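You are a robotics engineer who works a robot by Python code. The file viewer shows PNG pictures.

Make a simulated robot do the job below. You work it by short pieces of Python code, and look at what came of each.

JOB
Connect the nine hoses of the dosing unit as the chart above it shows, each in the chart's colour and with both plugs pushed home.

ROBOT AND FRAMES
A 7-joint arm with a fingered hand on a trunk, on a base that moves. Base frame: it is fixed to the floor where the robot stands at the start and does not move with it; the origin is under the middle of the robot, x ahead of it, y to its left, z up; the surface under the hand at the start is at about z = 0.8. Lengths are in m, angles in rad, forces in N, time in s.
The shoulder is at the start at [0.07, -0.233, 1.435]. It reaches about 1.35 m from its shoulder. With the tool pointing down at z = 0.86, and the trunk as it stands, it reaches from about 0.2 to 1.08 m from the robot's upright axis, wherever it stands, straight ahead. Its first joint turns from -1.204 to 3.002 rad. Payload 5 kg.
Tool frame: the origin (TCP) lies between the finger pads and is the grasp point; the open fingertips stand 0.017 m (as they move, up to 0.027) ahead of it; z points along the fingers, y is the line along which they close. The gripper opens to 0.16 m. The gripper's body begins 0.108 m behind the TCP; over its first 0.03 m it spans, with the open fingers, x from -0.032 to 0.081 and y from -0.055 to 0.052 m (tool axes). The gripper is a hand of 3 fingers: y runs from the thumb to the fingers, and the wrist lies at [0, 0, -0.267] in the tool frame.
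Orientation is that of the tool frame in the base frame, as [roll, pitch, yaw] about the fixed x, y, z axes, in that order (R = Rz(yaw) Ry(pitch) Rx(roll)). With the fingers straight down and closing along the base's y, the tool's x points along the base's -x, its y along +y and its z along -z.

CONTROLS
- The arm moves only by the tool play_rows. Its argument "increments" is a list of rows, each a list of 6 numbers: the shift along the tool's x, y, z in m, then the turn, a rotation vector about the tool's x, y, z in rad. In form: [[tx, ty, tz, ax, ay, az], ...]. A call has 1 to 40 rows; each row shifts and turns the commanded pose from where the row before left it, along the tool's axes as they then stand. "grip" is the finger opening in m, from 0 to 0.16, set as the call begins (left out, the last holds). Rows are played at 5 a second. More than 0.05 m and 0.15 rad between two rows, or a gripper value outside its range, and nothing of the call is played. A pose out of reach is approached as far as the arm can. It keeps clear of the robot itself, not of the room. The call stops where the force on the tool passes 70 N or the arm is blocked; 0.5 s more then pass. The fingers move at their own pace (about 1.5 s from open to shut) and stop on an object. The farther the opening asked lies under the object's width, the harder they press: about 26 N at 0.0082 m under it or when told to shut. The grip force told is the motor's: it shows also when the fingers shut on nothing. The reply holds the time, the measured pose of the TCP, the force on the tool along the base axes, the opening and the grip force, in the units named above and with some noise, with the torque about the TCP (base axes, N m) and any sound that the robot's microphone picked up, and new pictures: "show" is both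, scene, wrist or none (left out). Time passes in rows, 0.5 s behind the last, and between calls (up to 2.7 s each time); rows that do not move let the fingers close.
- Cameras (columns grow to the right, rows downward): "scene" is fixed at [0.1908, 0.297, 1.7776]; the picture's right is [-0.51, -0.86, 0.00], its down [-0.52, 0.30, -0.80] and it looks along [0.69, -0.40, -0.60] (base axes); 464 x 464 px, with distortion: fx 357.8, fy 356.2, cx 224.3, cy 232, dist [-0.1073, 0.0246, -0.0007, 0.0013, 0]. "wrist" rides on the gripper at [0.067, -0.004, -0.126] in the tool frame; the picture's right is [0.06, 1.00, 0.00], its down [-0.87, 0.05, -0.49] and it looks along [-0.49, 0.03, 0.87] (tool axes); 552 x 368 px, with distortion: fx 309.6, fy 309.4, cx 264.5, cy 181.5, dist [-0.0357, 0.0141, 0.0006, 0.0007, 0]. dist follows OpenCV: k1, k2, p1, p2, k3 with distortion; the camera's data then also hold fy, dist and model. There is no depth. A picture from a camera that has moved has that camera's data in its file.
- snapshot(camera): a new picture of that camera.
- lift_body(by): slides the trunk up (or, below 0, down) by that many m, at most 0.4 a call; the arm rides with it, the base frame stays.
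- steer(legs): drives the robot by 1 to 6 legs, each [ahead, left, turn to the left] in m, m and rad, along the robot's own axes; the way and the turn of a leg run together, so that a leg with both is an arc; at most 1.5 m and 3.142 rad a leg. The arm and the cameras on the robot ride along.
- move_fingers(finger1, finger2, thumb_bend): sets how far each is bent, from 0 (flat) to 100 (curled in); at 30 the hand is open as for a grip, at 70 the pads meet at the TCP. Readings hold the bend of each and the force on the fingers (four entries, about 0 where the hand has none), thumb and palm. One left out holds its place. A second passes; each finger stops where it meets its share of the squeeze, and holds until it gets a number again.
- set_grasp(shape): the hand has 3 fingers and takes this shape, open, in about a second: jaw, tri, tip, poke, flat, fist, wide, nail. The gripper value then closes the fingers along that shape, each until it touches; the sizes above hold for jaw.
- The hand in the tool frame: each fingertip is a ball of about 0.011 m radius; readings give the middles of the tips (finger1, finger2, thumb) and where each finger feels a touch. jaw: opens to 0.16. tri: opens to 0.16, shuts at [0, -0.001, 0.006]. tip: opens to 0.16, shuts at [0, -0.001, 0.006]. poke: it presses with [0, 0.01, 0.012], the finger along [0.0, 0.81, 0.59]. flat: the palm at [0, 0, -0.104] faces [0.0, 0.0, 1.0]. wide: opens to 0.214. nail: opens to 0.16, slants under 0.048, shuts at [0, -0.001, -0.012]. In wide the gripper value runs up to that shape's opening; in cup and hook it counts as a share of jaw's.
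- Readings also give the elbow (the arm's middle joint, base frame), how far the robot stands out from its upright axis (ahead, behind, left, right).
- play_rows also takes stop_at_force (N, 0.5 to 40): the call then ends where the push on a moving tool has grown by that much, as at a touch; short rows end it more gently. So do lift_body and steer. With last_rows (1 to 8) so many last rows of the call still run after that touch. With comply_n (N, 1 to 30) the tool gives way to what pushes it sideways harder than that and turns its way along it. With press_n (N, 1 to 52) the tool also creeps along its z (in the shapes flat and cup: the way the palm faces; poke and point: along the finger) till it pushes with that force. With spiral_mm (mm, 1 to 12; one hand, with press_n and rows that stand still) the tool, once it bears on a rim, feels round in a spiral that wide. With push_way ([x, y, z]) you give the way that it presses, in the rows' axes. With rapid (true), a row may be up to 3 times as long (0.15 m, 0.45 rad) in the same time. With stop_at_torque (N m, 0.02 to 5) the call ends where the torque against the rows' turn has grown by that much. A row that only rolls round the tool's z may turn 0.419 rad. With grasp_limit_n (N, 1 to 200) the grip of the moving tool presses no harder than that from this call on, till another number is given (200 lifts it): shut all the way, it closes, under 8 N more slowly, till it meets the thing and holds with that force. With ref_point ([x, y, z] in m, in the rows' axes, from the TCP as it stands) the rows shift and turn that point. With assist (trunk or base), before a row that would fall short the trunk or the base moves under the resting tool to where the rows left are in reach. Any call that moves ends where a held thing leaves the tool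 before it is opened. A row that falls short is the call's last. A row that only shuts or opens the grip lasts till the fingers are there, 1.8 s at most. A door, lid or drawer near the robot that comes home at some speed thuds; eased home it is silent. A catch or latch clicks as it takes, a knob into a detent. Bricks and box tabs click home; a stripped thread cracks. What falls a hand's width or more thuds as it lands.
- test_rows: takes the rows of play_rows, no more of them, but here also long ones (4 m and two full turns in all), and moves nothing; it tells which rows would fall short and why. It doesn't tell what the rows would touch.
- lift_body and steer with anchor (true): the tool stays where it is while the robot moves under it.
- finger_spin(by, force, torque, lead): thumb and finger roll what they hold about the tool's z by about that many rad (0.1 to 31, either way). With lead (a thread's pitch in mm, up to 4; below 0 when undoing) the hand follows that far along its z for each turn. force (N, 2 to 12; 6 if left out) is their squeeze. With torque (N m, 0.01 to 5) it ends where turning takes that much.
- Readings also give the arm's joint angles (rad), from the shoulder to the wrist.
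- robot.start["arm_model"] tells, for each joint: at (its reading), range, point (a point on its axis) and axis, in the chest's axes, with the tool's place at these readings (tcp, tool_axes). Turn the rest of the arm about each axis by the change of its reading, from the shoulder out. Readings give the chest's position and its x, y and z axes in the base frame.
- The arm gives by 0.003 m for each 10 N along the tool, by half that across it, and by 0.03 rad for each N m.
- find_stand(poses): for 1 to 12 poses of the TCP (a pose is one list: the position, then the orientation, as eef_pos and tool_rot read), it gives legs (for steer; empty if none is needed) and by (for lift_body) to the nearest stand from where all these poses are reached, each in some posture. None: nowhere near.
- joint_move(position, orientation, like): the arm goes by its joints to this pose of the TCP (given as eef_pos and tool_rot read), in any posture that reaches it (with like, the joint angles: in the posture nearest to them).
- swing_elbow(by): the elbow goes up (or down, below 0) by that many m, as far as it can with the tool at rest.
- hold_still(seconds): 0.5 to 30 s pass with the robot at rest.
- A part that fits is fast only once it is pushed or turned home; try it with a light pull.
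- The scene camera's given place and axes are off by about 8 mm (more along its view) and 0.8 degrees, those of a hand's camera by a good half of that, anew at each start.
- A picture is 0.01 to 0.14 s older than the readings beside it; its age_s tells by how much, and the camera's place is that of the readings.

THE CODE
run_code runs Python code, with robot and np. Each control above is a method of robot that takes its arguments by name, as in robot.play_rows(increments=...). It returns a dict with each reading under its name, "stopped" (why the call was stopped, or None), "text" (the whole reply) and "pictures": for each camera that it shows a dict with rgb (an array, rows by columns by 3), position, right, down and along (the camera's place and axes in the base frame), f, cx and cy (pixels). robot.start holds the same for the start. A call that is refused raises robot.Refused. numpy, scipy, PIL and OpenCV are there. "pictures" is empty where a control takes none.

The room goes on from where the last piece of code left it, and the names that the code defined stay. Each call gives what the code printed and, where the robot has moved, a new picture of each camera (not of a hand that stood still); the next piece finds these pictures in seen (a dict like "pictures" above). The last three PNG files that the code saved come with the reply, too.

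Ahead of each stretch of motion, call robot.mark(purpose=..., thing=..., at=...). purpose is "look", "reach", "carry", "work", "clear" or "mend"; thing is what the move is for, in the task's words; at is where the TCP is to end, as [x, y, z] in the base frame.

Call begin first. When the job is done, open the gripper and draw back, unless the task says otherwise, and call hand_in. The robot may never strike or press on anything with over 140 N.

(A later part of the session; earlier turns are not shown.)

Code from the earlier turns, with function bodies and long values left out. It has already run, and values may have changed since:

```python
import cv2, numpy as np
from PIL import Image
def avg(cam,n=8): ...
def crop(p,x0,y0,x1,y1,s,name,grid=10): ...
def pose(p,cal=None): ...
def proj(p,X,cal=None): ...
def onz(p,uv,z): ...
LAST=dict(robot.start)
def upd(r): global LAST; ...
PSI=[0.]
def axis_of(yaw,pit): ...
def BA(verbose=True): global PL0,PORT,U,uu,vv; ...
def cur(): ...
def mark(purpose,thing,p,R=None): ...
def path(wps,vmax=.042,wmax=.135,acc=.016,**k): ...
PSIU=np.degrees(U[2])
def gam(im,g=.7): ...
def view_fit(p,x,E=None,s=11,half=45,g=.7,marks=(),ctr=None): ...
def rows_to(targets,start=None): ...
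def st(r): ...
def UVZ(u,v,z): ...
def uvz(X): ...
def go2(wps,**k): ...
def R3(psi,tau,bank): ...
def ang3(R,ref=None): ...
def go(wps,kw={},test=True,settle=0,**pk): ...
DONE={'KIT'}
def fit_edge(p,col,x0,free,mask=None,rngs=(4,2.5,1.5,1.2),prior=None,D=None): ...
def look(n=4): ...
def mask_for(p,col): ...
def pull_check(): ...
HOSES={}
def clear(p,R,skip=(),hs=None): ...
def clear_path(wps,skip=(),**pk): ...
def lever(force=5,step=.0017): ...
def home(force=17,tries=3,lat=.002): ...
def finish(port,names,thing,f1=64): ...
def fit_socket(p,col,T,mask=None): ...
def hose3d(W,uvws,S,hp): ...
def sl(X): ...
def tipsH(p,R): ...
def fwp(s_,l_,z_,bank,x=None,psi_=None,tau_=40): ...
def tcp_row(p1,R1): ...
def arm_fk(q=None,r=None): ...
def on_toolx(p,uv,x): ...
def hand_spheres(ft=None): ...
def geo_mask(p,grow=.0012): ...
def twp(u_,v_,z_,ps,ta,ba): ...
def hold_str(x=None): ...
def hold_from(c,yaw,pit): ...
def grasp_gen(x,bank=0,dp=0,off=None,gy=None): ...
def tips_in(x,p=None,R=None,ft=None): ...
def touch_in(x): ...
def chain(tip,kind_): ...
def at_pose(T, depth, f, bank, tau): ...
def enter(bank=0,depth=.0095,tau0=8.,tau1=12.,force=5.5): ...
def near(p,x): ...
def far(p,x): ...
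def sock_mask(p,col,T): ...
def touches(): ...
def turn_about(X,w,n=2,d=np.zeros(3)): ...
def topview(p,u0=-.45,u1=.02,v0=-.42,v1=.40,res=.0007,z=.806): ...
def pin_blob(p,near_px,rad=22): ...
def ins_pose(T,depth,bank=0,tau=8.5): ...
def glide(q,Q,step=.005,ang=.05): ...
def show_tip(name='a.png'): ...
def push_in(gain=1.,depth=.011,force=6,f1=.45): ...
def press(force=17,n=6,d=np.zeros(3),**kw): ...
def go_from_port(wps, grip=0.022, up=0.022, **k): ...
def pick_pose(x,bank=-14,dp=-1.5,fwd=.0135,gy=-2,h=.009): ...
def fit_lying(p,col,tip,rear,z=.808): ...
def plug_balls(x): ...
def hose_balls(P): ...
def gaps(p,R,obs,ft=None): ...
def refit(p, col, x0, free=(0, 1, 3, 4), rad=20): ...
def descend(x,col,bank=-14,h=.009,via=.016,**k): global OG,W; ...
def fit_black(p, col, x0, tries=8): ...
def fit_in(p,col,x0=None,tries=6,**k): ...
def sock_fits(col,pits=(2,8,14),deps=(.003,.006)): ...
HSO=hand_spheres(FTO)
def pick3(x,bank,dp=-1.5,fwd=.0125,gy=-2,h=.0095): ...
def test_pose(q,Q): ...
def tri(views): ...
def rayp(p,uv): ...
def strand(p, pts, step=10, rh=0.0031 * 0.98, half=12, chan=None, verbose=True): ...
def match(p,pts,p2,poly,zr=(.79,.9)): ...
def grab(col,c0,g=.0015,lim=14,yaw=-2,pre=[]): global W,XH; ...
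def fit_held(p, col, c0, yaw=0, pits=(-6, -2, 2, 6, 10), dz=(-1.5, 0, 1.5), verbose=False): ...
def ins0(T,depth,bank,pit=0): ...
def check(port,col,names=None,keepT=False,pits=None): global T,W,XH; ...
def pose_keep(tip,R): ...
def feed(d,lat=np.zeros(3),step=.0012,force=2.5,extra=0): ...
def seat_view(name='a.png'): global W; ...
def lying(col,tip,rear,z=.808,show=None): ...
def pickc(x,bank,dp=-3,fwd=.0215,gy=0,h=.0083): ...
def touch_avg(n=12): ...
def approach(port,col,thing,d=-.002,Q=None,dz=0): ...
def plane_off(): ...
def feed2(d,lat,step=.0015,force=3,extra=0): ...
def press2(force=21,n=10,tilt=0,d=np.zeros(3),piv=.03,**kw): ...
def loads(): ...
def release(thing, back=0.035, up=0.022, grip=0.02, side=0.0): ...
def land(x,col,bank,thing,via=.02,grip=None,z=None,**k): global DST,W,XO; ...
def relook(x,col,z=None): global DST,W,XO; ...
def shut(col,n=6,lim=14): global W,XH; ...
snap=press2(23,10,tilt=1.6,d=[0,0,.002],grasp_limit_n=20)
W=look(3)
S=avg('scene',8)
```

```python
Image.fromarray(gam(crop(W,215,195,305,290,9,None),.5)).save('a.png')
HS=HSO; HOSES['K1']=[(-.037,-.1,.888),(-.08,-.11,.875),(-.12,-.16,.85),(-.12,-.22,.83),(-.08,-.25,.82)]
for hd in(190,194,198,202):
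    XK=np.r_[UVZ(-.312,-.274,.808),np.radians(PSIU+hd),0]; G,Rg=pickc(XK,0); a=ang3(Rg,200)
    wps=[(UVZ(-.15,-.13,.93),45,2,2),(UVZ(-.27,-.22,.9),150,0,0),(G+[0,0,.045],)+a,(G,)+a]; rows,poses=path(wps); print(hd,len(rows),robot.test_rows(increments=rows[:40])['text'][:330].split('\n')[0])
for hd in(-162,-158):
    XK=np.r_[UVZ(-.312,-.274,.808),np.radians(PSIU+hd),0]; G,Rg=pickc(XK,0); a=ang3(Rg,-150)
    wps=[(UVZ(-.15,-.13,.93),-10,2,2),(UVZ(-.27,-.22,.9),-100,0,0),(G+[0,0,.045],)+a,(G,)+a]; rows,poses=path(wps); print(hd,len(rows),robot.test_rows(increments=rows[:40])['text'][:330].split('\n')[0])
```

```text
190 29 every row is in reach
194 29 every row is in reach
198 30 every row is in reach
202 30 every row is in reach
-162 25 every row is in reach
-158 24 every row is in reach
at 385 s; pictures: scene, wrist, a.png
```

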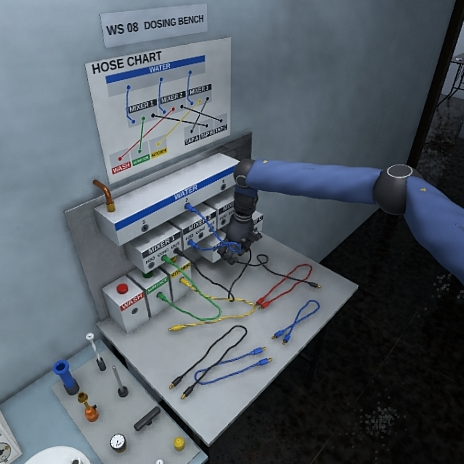

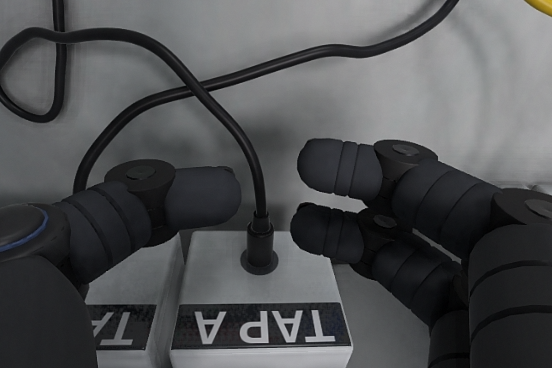

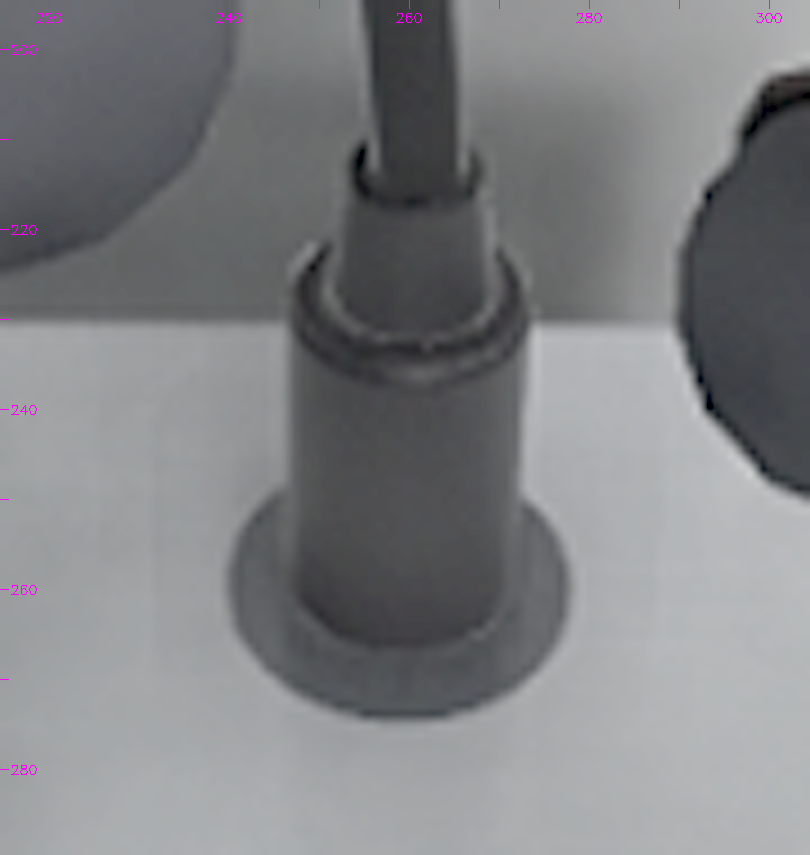

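```python
XK=np.r_[UVZ(-.313,-.272,.808),np.radians(PSIU+196),0]; G,Rg=pickc(XK,0); a=ang3(Rg,200)
wps=[(UVZ(-.15,-.13,.935),45,2,2),(UVZ(-.26,-.22,.905),150,0,0),(G+[0,0,.045],)+a]; cp=clear_path(wps); print(cp)
mark('reach','black hose plug (for M3O)',G,Rg)
r=go2(wps,settle=1); W=look(4); Image.fromarray(gam(W['rgb'],.6)).resize((1104,736),Image.BICUBIC).save('a.png'); print(LAST['joint angles'])
```

```text
(29, {'table': (50, 'th', 28), 'unit': (55, 'f2-TA', 0), 'plugs': (30, 'f2-TA', 0), 'blue': (93, 'f2', 0), 'yel': (114, 'f1', 0), 'K2': (54, 'th', 0), 'grn': (177, 'f1', 0), 'K1': (32, 'th', 0)})
30 rows; err mm [-1.2  2.1  0.7] ang [211.7  -0.   -0.1] | None t 391.3 F [0.1, -0.9, 0.8] ff [0.0, 0.0, 0.0, 0.0, 0.0, 0.1] 
[1.794, 0.733, -2.332, 1.417, -0.984, 0.248, -2.998]
at 391 s; pictures: scene, wrist, a.png
```

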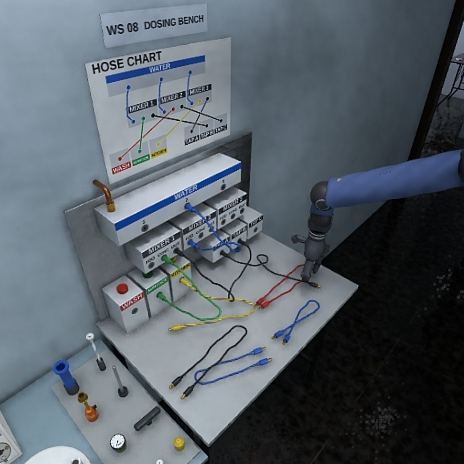

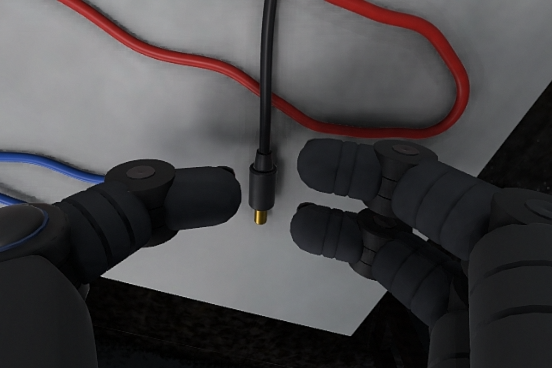

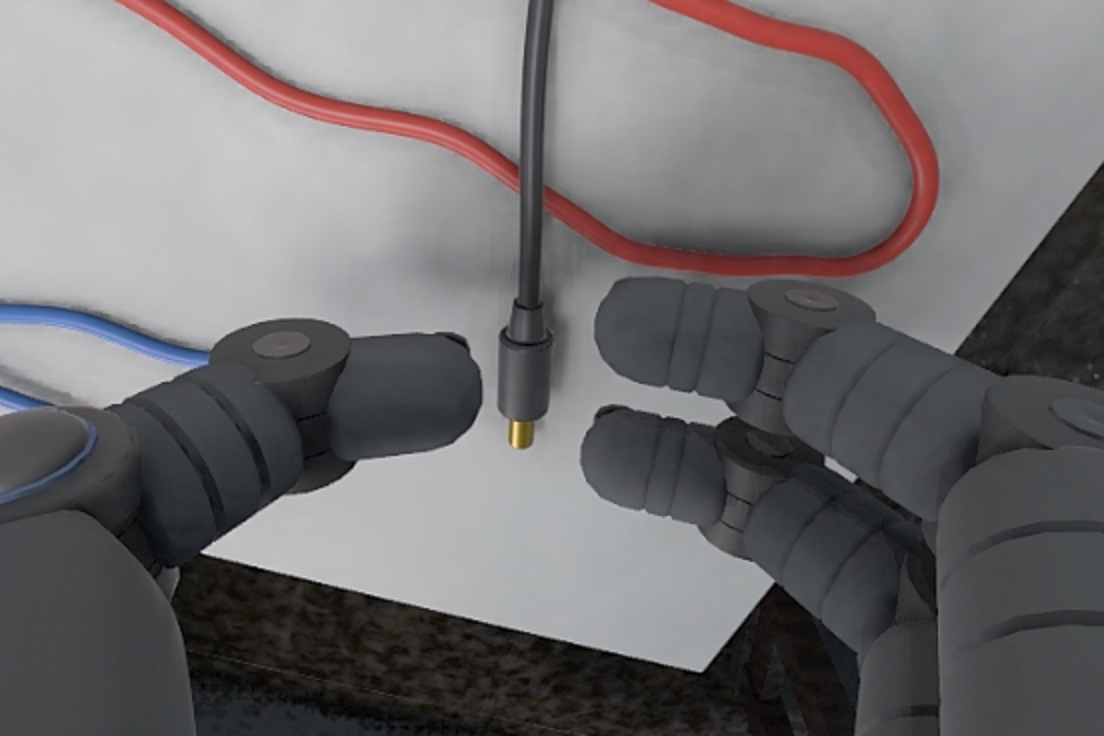

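```python
DS=.988; XK=lying('K',(260,224),(265,151),z=.8085,show='a.png')
a_=axis_of(XK[3],0); l_=np.cross([0,0,1.],a_)
RED=[onz(W,[uv],.8035) for uv in [(215,64),(245,80),(280,104),(310,124),(350,131),(410,134)]]; print([((q-XK[:3])@np.stack([a_,l_],1)*1000).round() for q in RED])
```

```text
plug uvz [-0.3093 -0.2667  0.8061] yaw,pitch [-146.1   -1.7] fit 0.2 36 46 in hand (array([ 19.5,  -2.1, -55. ]), array([2.2, 1.3]))
   near [-0.3084 -0.2664  0.808 ] rel -161.8
[array([-56., -25.]), array([-48., -10.]), array([-37.,   9.]), array([-26.,  26.]), array([-23.,  48.]), array([-22.,  82.])]
at 391 s; pictures: a.png
```

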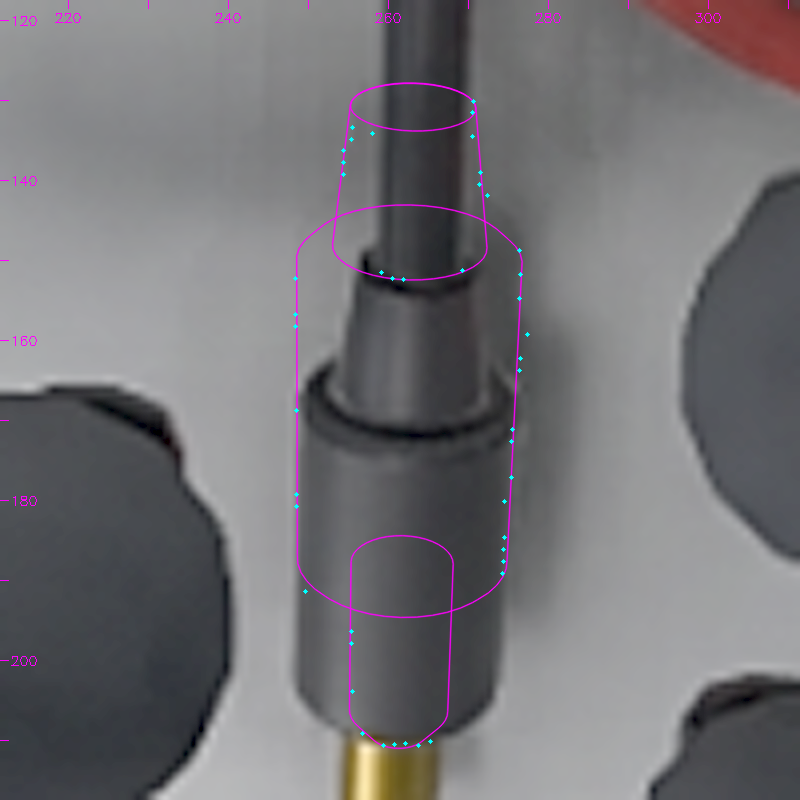

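```python
def lying(col,tip,rear,z=.8085,show=None,ds=.988):
    A_,B_=onz(W,[tip,rear],z); a=(A_-B_)/np.linalg.norm(A_-B_); x0=np.r_[((A_-a*.0305)+(B_+a*.0245))/2,np.arctan2(a[1],a[0]),-.04]; t=pose(W)[1]; best=None
    for pit in(0,-.08,-.16):
        for ds_ in(.975,1.):
            y0=x0.copy(); y0[4]=pit; y0[:3]=t+(x0[:3]-t)/ds_
            o=fit_edge(W,col,y0,range(5),mask=mask_for(W,col),rngs=(3,2,1.5,1.2),prior=lambda y:np.r_[(y[2]-y0[2])/.003,(y[4]-pit)/.15]); sc=o[3]-.5*(len(o[1])-o[3])
            if best is None or sc>best[0]: best=(sc,o)
    o=best[1]; x=o[0].copy(); zz=.8078+.013*abs(np.sin(x[4])) if z==.8085 else z; k=(zz-t[2])/(x[2]-t[2]); x[:3]=t+(x[:3]-t)*k
    print(col,uvz(x[:3]),'rel',round(np.degrees(x[3])-PSIU,1),'pitch',round(np.degrees(x[4]),1),'scale',round(k,3),'fit',round(o[2],2),o[3],len(o[1]))
    if show: Image.fromarray(view_fit(W,o[0],o[1],s=8,half=50,g=.55)).save(show)
    return x
XK=lying('K',(260,224),(265,151),show='a.png')
a_=axis_of(XK[3],0); l_=np.cross([0,0,1.],a_); print([((q-XK[:3])@np.stack([a_,l_],1)*1000).round() for q in RED])
```

```text
K [-0.3189 -0.2698  0.8086] rel -163.0 pitch -3.6 scale 0.979 fit 0.18 68 82
[array([-66., -26.]), array([-59., -11.]), array([-48.,   8.]), array([-37.,  25.]), array([-35.,  47.]), array([-35.,  81.])]
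at 391 s; pictures: a.png
```

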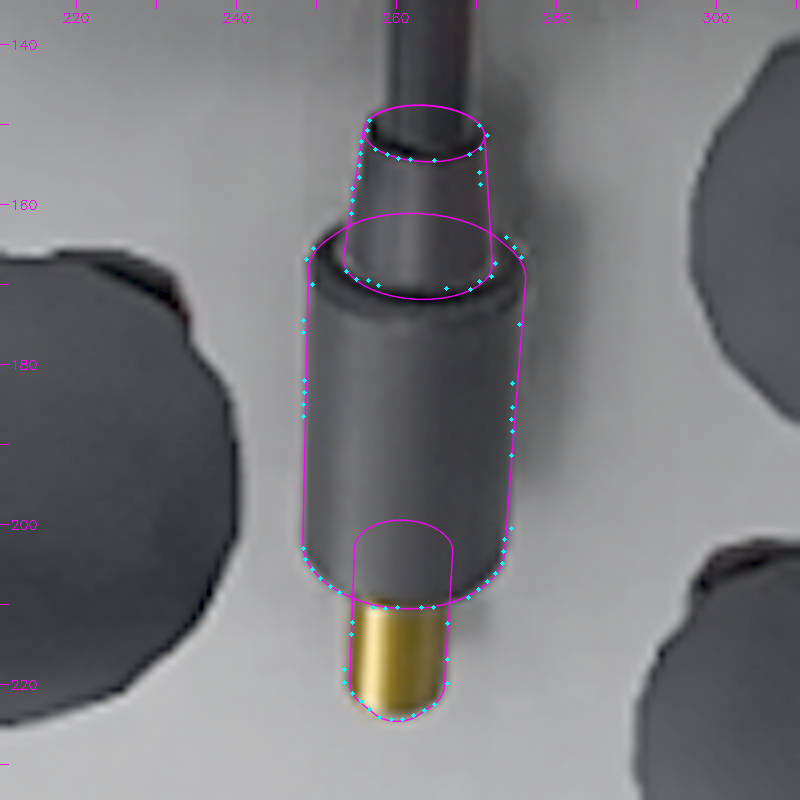

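```python
def ok_to_shut():
    c,(yw,pt)=hold_str(XO); ht=-c[2]+c[0]*np.tan(np.radians(pt)); print('h at thumb',round(ht,1)); return 19.8<c[0]<24 and 5<ht<8.8 and abs(c[1]+.6)<3 and abs(yw)<7
land(XK,'K',6,'black hose plug (for M3O)',gy=1,h=.0072,dp=-1.5)
if ok_to_shut(): DS=.98; shut('K')
```

```text
6 rows; err mm [-0.5 -1.4 -0.1] ang [211.2  -1.9   5.6] | None t 393.3 F [0.6, -0.1, -0.8] ff [0.0, 0.0, 0.0, 0.1, 0.0, 0.0] 
fit 102.5 0.26 90 109 hold (array([21.6,  0.1, -6.3]), array([0.9, 0.8]))
on the table: scale 0.99 [-0.3198 -0.2712  0.8087] pitch -3.9 (array([21.7,  0.1, -6.6]), array([0.9, 0.8])) {'rear': [-35.9, 20.6, 7.7], 'front': [-6.2, 19.8, 9.0], 'thumb': [-22.5, -22.0, 5.8]}
h at thumb 6.9
None | t 395.6 F(u,v,z) [-0.5 -0.8 -0.1] mean [0.08, -0.11, 0.36] ff [0.0, 6.8, 0.0, 0.1, 9.7, 0.0] []
[[0.0147, 0.0078, -0.0118], [-0.0148, 0.0118, -0.0108], [0.0, -0.0152, -0.0133]] 0.0013 13.8 [None, [-0.0138, 0.0033, -0.0068], [-0.0055, -0.0055, -0.0046]]
fit 72.5 0.14 52 57 hold (array([21.9, -4. , -6.2]), array([-3.7,  1.9]))
at 396 s; pictures: scene, wrist, a.png
```

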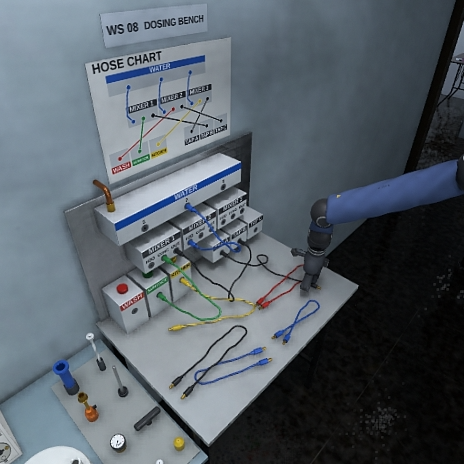

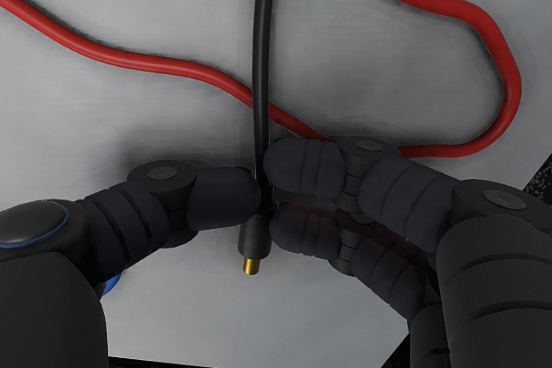

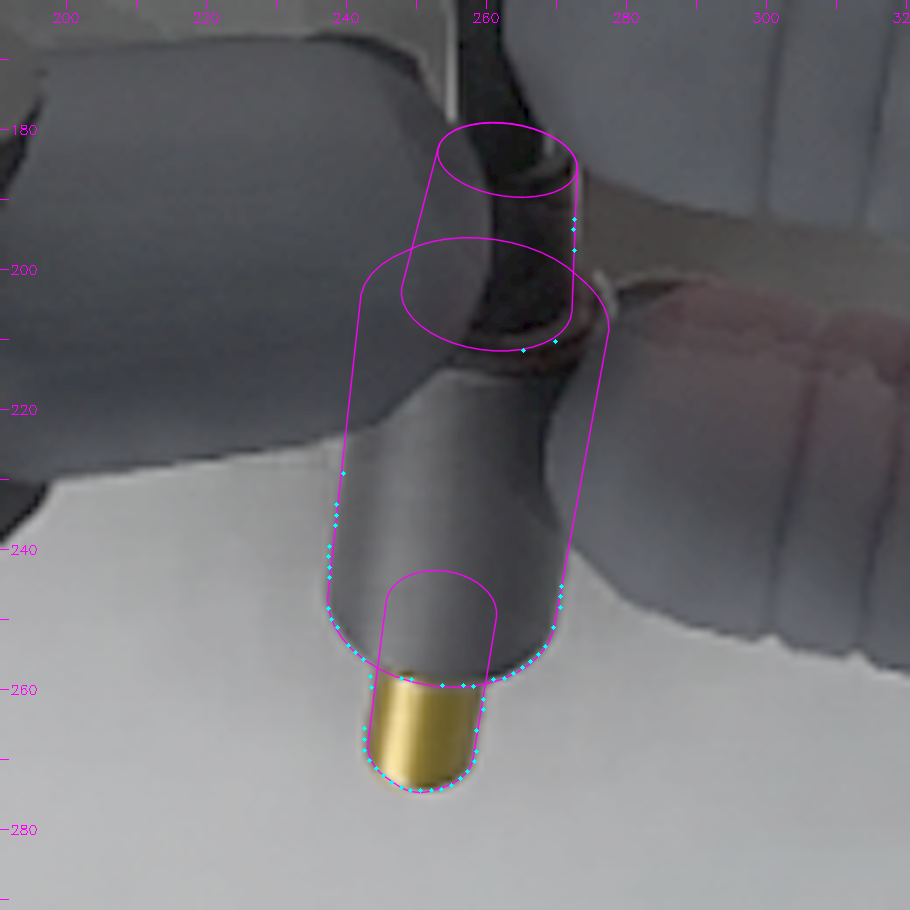

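```python
HS=hand_spheres(); T=PORT['M3O']+[0,0,.001]-vv*.0004
q,Q=ins0(T,-.009,0,1.5); p,R=cur(); a=ang3(Q,15); print(a,clear(*ins0(T,.0157,0,2)))
wps=[(p+[0,0,.05]+uu*.01,PSI[0]-8,0,4),(UVZ(-.245,-.24,.935),125,2,0),(UVZ(-.17,-.215,1.01),45,3,0),(q-uu*.035,)+a,(q,)+a]
cp=clear_path(wps); print(cp)
def carry(port,col,thing,wps,**k):
    cp=clear_path(wps); print(cp)
    assert all(v[0]>=6 for k_,v in cp[1].items() if k_ in('table','unit','plugs','blue'))
    mark('carry',thing,wps[-1][0],R3(*wps[-1][1:])); r=go(wps,vmax=.038,settle=1,**k); print(r['fingertips'],r.get('touch'))
    if not r['stopped']: check(port,col); print('forearm',uvz(arm_fk()[0][4]),LAST['joint angles'])
carry('M3O','K','black hose plug to MIXER 3 OUT',wps)
```

```text
(np.float64(19.443816194596817), np.float64(2.578310338155274), np.float64(-0.09723224761316027)) {'table': (221, 'f1'), 'unit': (6, 'palm-water'), 'plugs': (126, 'f2-TB'), 'blue': (188, 'f2'), 'yel': (283, 'f1'), 'K2': (132, 'f1'), 'grn': (296, 'f2'), 'K1': (154, 'f2')}
(29, {'table': (16, 'th', 0), 'unit': (30, 'palm-water', 28), 'plugs': (128, 'f2-TB', 28), 'blue': (183, 'f2', 25), 'yel': (191, 'th', 3), 'K2': (133, 'f2', 28), 'grn': (295, 'f2', 28), 'K1': (122, 'th', 10)})
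(29, {'table': (16, 'th', 0), 'unit': (30, 'palm-water', 28), 'plugs': (128, 'f2-TB', 28), 'blue': (183, 'f2', 25), 'yel': (191, 'th', 3), 'K2': (133, 'f2', 28), 'grn': (295, 'f2', 28), 'K1': (122, 'th', 10)})
30 rows; err mm [1.6 0.1 0.8] ang [19.6  2.8 -0.3] | None t 401.8 F [-0.1, 0.0, -0.6] ff [0.0, 8.1, 0.0, 0.0, 12.1, 0.0] 
[[0.0158, 0.0071, -0.0124], [-0.0148, 0.0118, -0.0108], [-0.0009, -0.0139, -0.0126]] [None, [-0.0127, 0.0047, -0.0057], [-0.0046, -0.0057, -0.0044]]
fit 61.5 0.11 44 45 hold (array([22.7, -4. , -7.1]), array([-3.6,  4.5]))
ports [('M3O', array([-1.9, -1.5]), 1.015, 41), ('M3C', array([-1.2, -1.5]), 1.016, 34), ('TC', array([-1.5, -0.9]), 1.007, 48)] offset u,v,z [-1.2 -1.1  0.2]
tip err (array([-5.4,  0.6,  2.1]), array([0.3, 4.3])) {'rear': [-38.5, 8.7, 9.2], 'front': [-8.3, 15.3, 6.8], 'thumb': [-20.5, -11.2, 8.9]}
forearm [-0.0854 -0.1563  1.3771] [1.74, 0.319, -2.126, 0.688, -1.311, 0.475, 0.058]
at 402 s; pictures: scene, wrist, a.png
```

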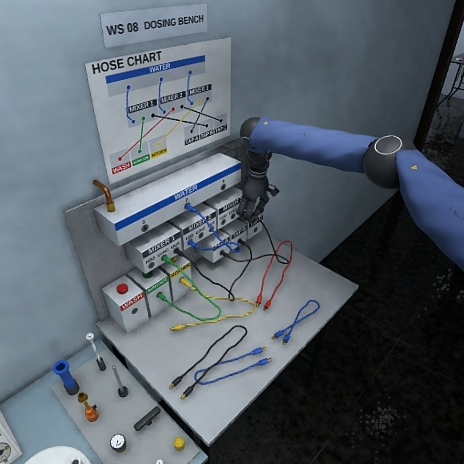

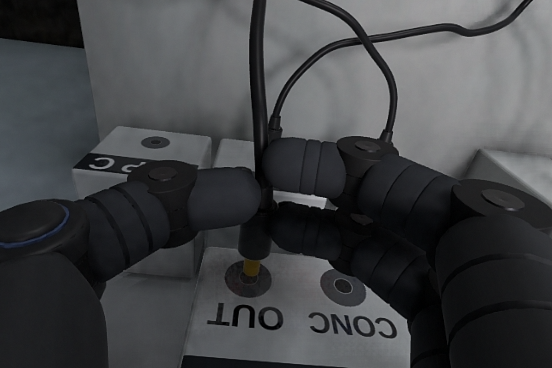

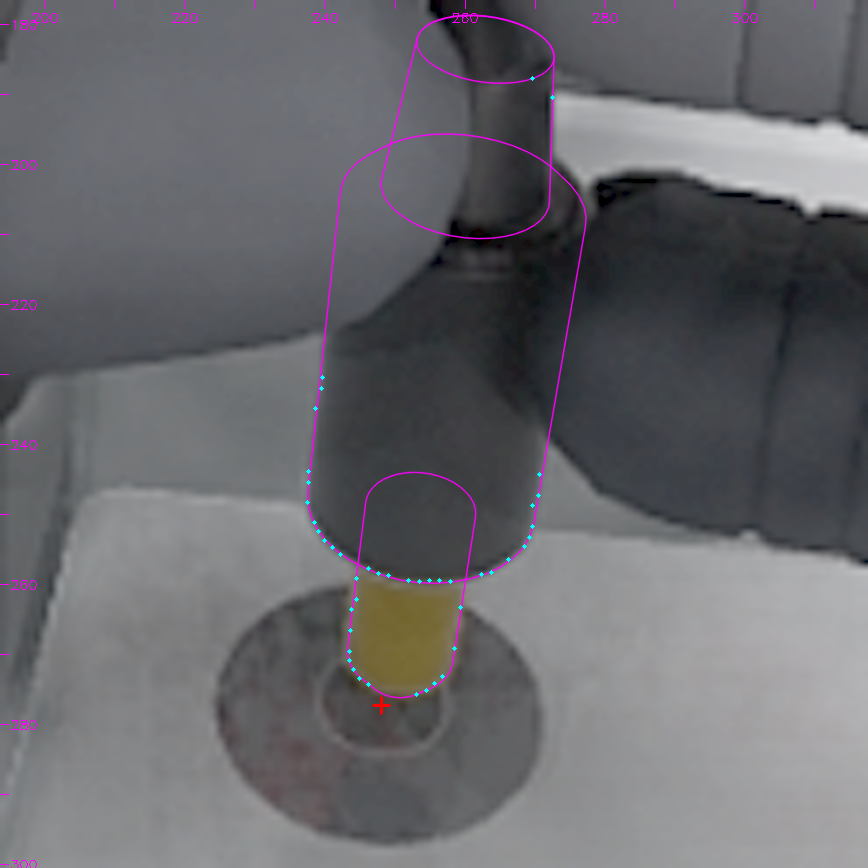

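```python
a=ang3(cur()[1],PSI[0]); approach('M3O','K','black hose plug into MIXER 3 OUT',d=-.0015,Q=R3(a[0],1.2,a[2]),dz=-.0003); e=plane_off()
```

```text
None | t 403.7 F(u,v,z) [-1.1 -0.2 -0.3] mean None ff [0.0, 8.1, 0.0, 0.0, 12.0, 0.0] []
fit 68.5 0.14 51 56 hold (array([22.3, -3.9, -6.8]), array([-3.8,  4.6]))
ports [('M3O', array([-0.7, -1.6]), 1.021, 40), ('M3C', array([ 0.5, -1.5]), 1.019, 33), ('TC', array([-1. , -1.3]), 1.008, 48)] offset u,v,z [-1.9 -0.5  0.8]
tip err (array([-3.8,  0.2,  0.6]), array([0.1, 3.1])) {'rear': [-38.1, 8.5, 8.9], 'front': [-8.0, 15.2, 6.5], 'thumb': [-20.1, -11.4, 8.6]}
offset if at the face (v,z) [ 0.5 -3.4]
at 404 s; pictures: scene, wrist, a.png
```

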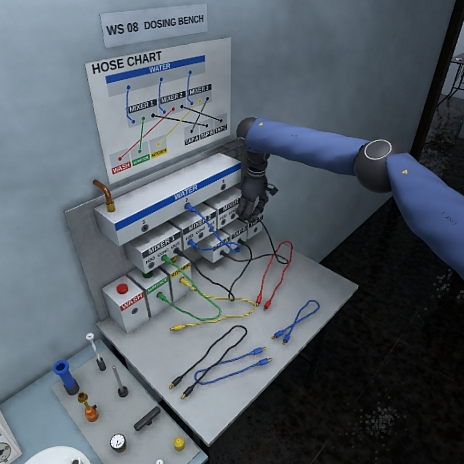

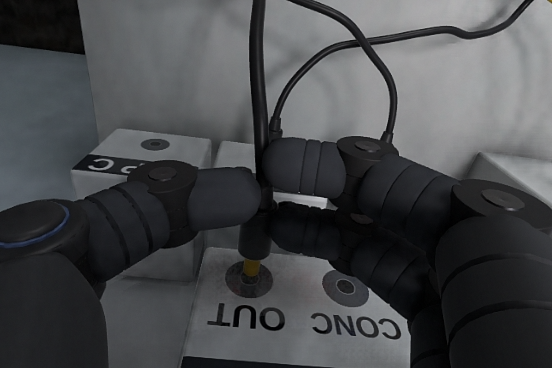

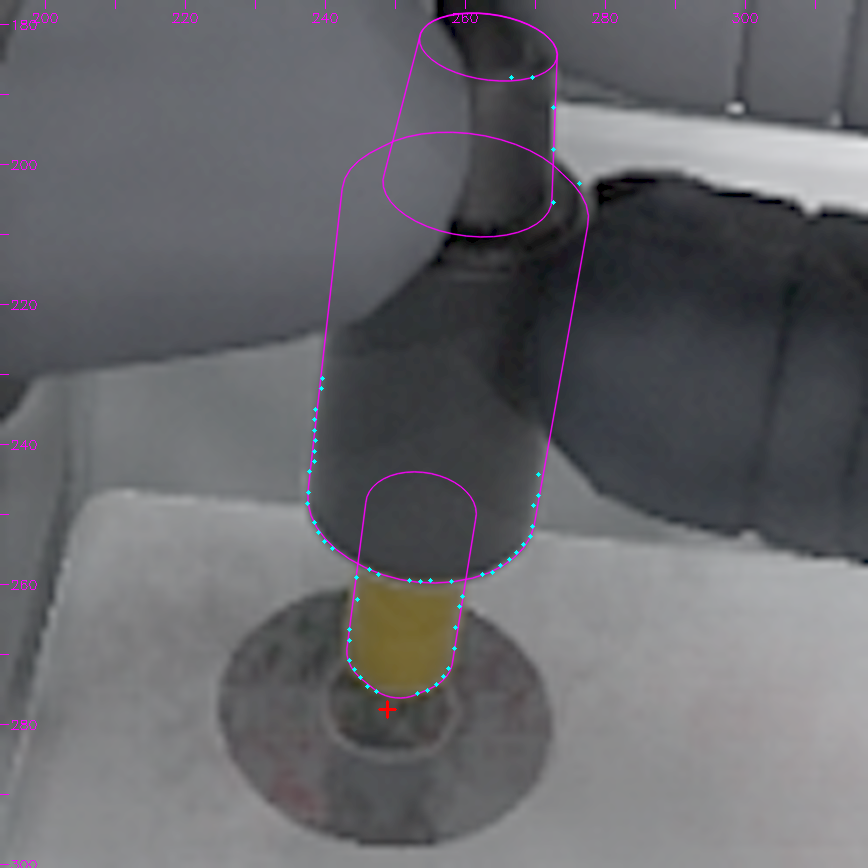

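```python
r=feed(.013,-vv*.0002-np.array([0,0,.0008]),step=.0015,force=3); seat_view(); print(touches(),clear(*cur())['unit'])
```

```text
stopped in row 9: the force on the tool changed by as much as was asked; the commanded pose now lies on the row's line, as far along as the tool got | t 406.1 F(u,v,z) [ 0.5 -0.5 -0.7] mean None ff [0.0, 8.3, 0.0, 0.0, 13.0, 0.1] []
moved [12.5  0.1 -1.3] tip [ 8.7  0.3 -0.8]
[None, [-30.2, 6.9, -1.3], [-36.5, -3.6, -2.2]] (11, 'wrist-water')
at 406 s; pictures: scene, wrist, a.png
```

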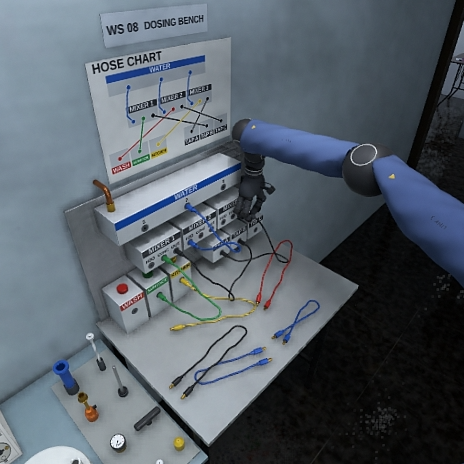

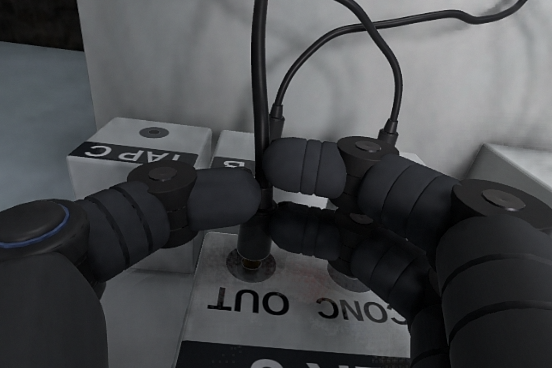

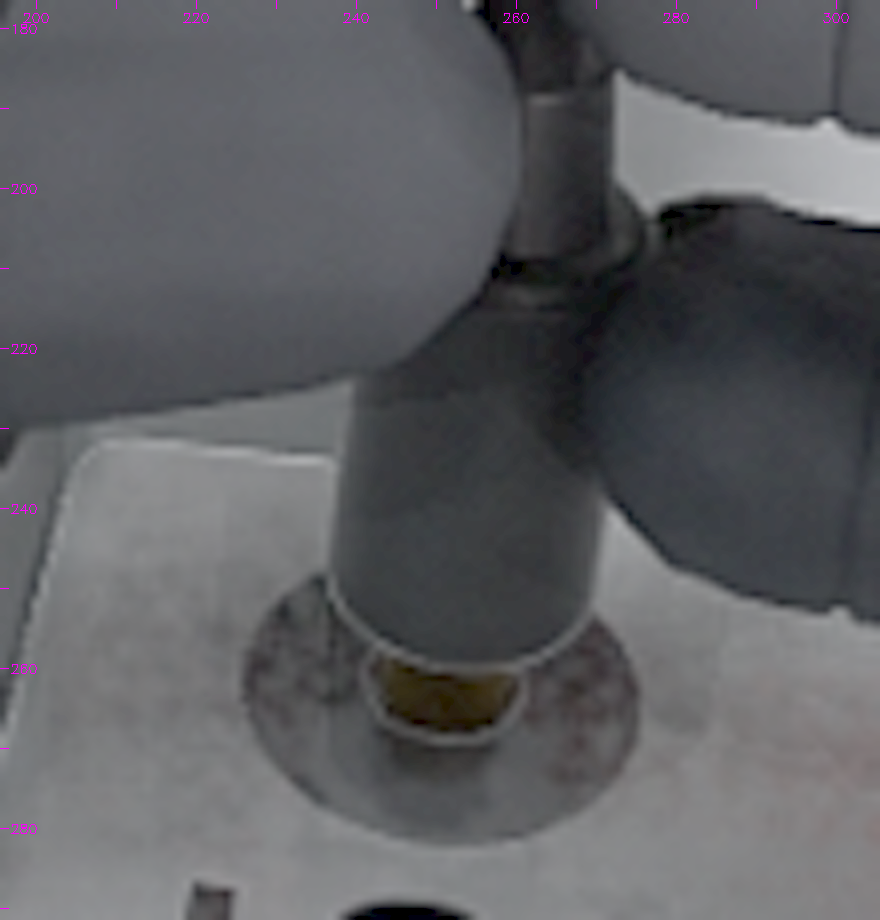

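```python
snap=press2(23,10,tilt=1.2,d=[0,0,.002],grasp_limit_n=20); print(snap); loads()
if snap: r=pull_check(); DONE.add('M3O')
seat_view(); S=avg('scene',8); Image.fromarray(gam(topview(S),.8)).save('b.png'); Image.fromarray(gam(crop(S,205,200,335,325,8,None),.7)).save('c.png')
```

```text
None | t 408.5 F(u,v,z) [-23.9   2.6   0.2] mean [-17.16, -3.61, -0.48] ff [0.1, 14.5, 0.1, 0.0, 32.1, 0.0] [('heard', 'snap')]
  moved [10.3 -2.8  3. ] [None, [-19.8, 5.3, 0.4], [-26.5, -5.9, -1.5]] (3, 'palm-water')
True
F [-17.5   1.2  -0.5] M about the mouth [ 0.066 -0.018 -0.119] hand [19.5  1.9 -0. ] tip (array([19.1, -2.5,  2.6]), array([-0. ,  3.5]))
None | t 409.9 F(u,v,z) [ 2.4 -1.3 -0.6] mean [1.29, 0.06, -0.94] ff [0.0, 12.8, 0.0, 0.0, 24.1, 0.0] []
  pull moved -3.6
at 410 s; pictures: scene, wrist, a.png, b.png, c.png
```

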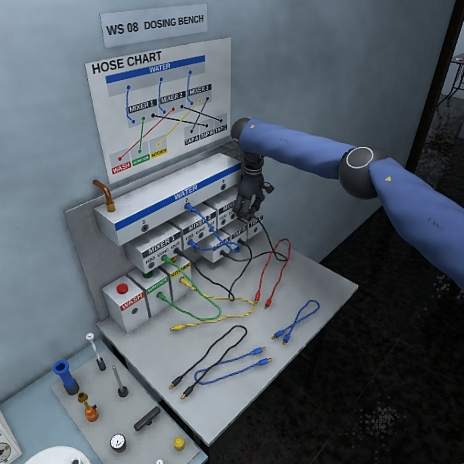

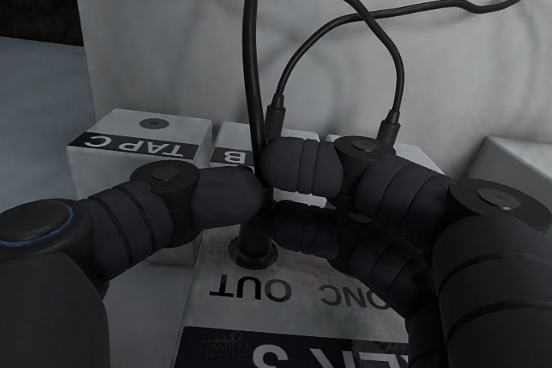

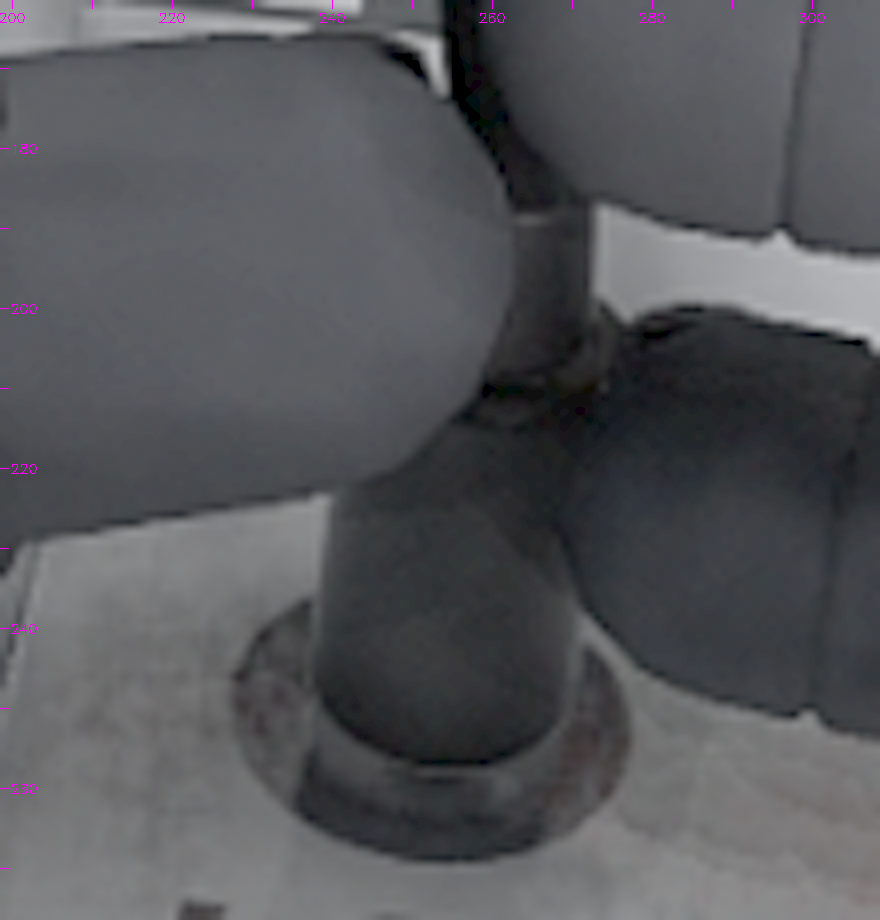

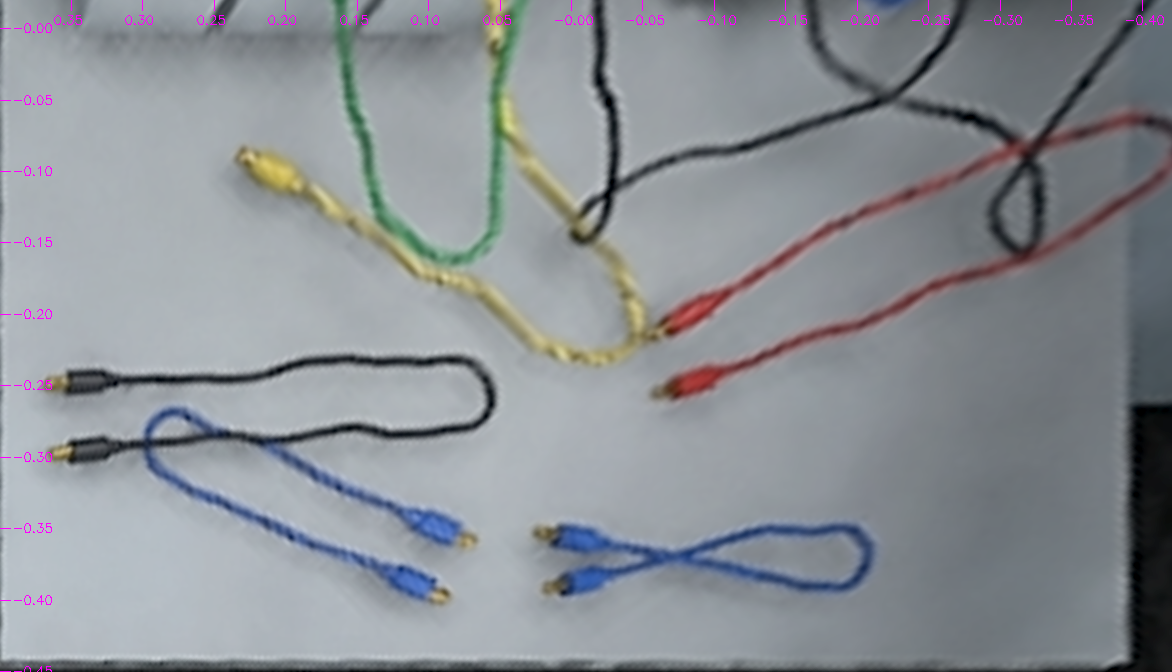

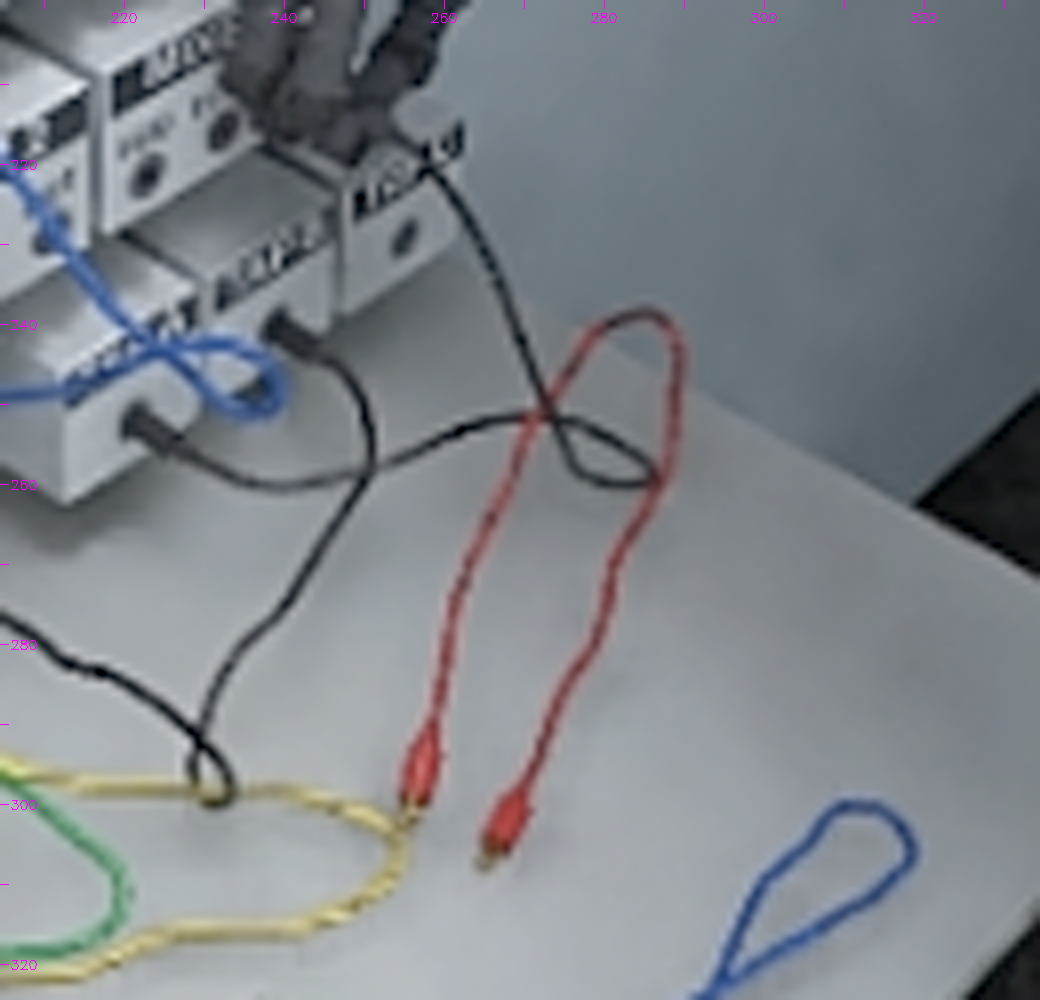

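```python
W=look(8); Image.fromarray(gam(crop(W,220,230,290,280,14,None),.45)).save('a.png')
```

```text
at 410 s; pictures: a.png
```

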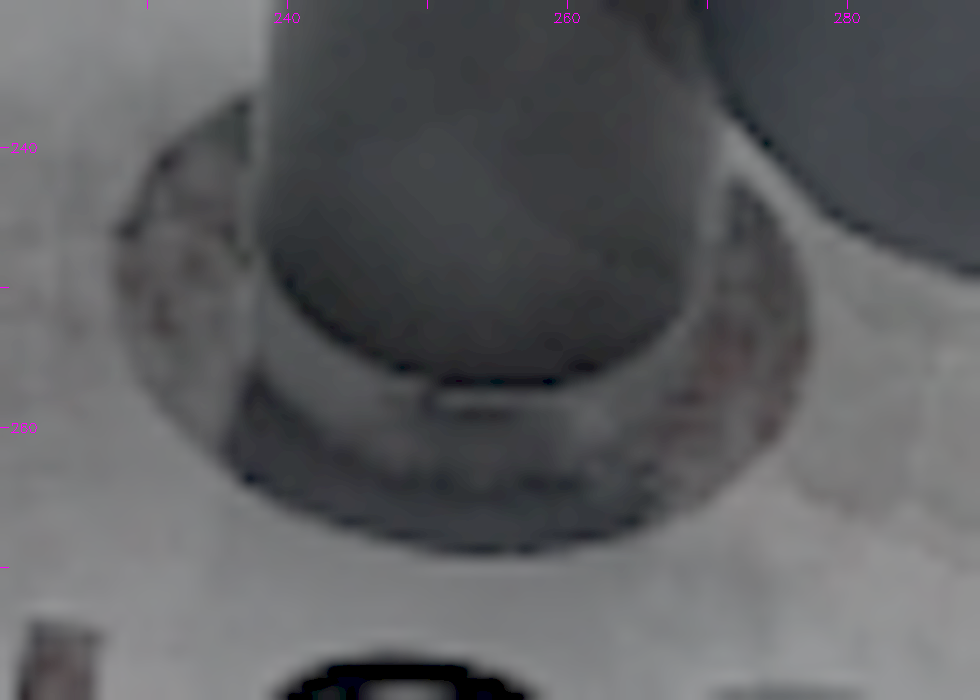

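```python
p,R=cur(); mark('work','black hose plug into MIXER 3 OUT',p+uu*.003,R)
snap=press2(20,7); print(snap); loads(); W=look(6); Image.fromarray(gam(crop(W,220,230,290,280,14,None),.45)).save('a.png')
```

```text
None | t 411.8 F(u,v,z) [-21.1   0.7   2.6] mean [-16.85, -3.49, -0.09] ff [0.1, 15.4, 0.1, 0.1, 29.2, 0.0] []
  moved [ 2.5  0.  -0.5] [None, [-19.5, 7.4, 0.5], [-27.6, -4.0, -1.8]] (4, 'palm-water')
False
F [-17.2   1.2  -0.1] M about the mouth [ 0.021 -0.047 -0.067] hand [19.5  1.9 -0.1] tip (array([18. , -0.6,  2. ]), array([-0.1,  3.5]))
at 412 s; pictures: scene, wrist, a.png
```

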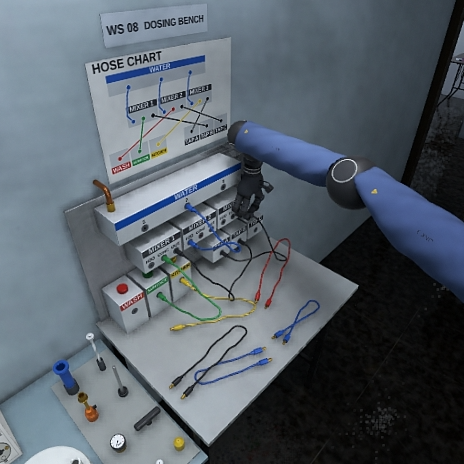

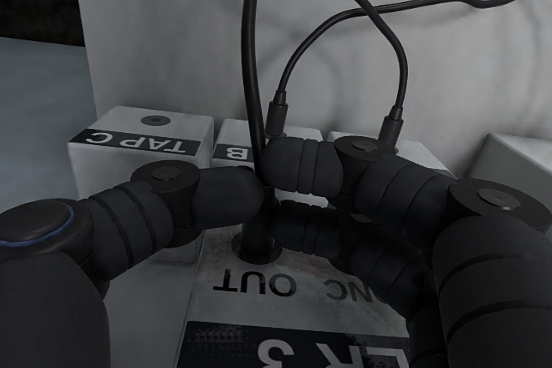

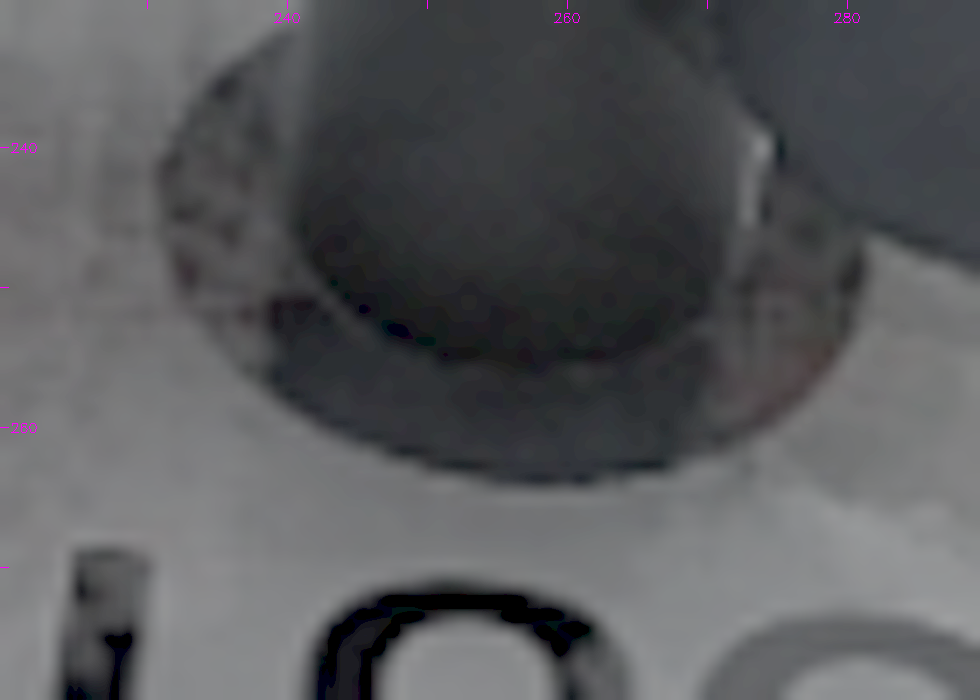

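```python
def release(thing,back=.035,up=.022,grip=.02,side=0.,relax=.002):
    # ease the push, open, rise off the seated plug and draw back
    p,R=cur(); p1=p-uu*relax; q=p1-R[:,2]*up-uu*.007; e=q-uu*(back-.008)-R[:,2]*.004+vv*side; mark('clear',thing,e,R)
    tg=[(p1,R),(p1,R),(p1+(q-p1)*.35,R),(q,R),(e,R)]
    r=upd(robot.play_rows(increments=rows_to(tg),grip=grip,grasp_limit_n=12)); PSI[0]=ang3(cur()[1],PSI[0])[0]; st(r); return r
def seated(port,name='c.png',s=12):
    global W
    W=look(4); c=proj(W,PORT[port])[0].astype(int); Image.fromarray(gam(crop(W,c[0]-35,c[1]-45,c[0]+35,c[1]+25,s,None),.5)).save(name)
r=release('black hose plug in MIXER 3 OUT'); seated('M3O'); HS=HSO
HOSES['K1']=[(-.037,-.1,.888),(-.08,-.11,.875),(-.12,-.17,.865),(-.16,-.24,.875),(-.21,-.24,.885),(-.16,-.23,.9),(-.09,-.21,.99),(-.037,-.21,1.027)]
XR=np.r_[UVZ(-.252,-.082,.811),np.radians(PSIU+100),-.15]; G,Rg=pickc(XR,-5); a=ang3(Rg,100)
wps=[(UVZ(-.17,-.2,1.05),45,2,0),(UVZ(-.26,-.14,.96),100,-3,-3),(G+[0,0,.05],)+a]; cp=clear_path(wps); print(cp,a)
mark('reach','red hose plug (for WASH)',G,Rg)
r=go2(wps,settle=1); W=look(4); Image.fromarray(gam(W['rgb'],.6)).resize((1104,736),Image.BICUBIC).save('a.png')
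```

```text
None | t 413.3 F(u,v,z) [ 0.6 -0.1 -0.6] mean None ff [0.0, 0.0, 0.0, 0.0, 0.0, 0.0] []
(16, {'table': (57, 'f2', 15), 'unit': (47, 'palm-water', 0), 'plugs': (30, 'th-M3O', 0), 'blue': (80, 'wrist', 15), 'yel': (81, 'th', 15), 'K2': (101, 'th', 15), 'grn': (205, 'palm', 15), 'K1': (36, 'f2', 0)}) (np.float64(116.47710932866939), np.float64(-8.626703025528627), np.float64(-4.943714841979669))
17 rows; err mm [-0.5 -2.3  0.4] ang [116.8  -8.7  -4.7] | None t 417.6 F [0.0, 0.1, 0.4] ff [0.0, 0.0, 0.0, 0.0, 0.0, 0.1]
at 418 s; pictures: scene, wrist, c.png, a.png
```

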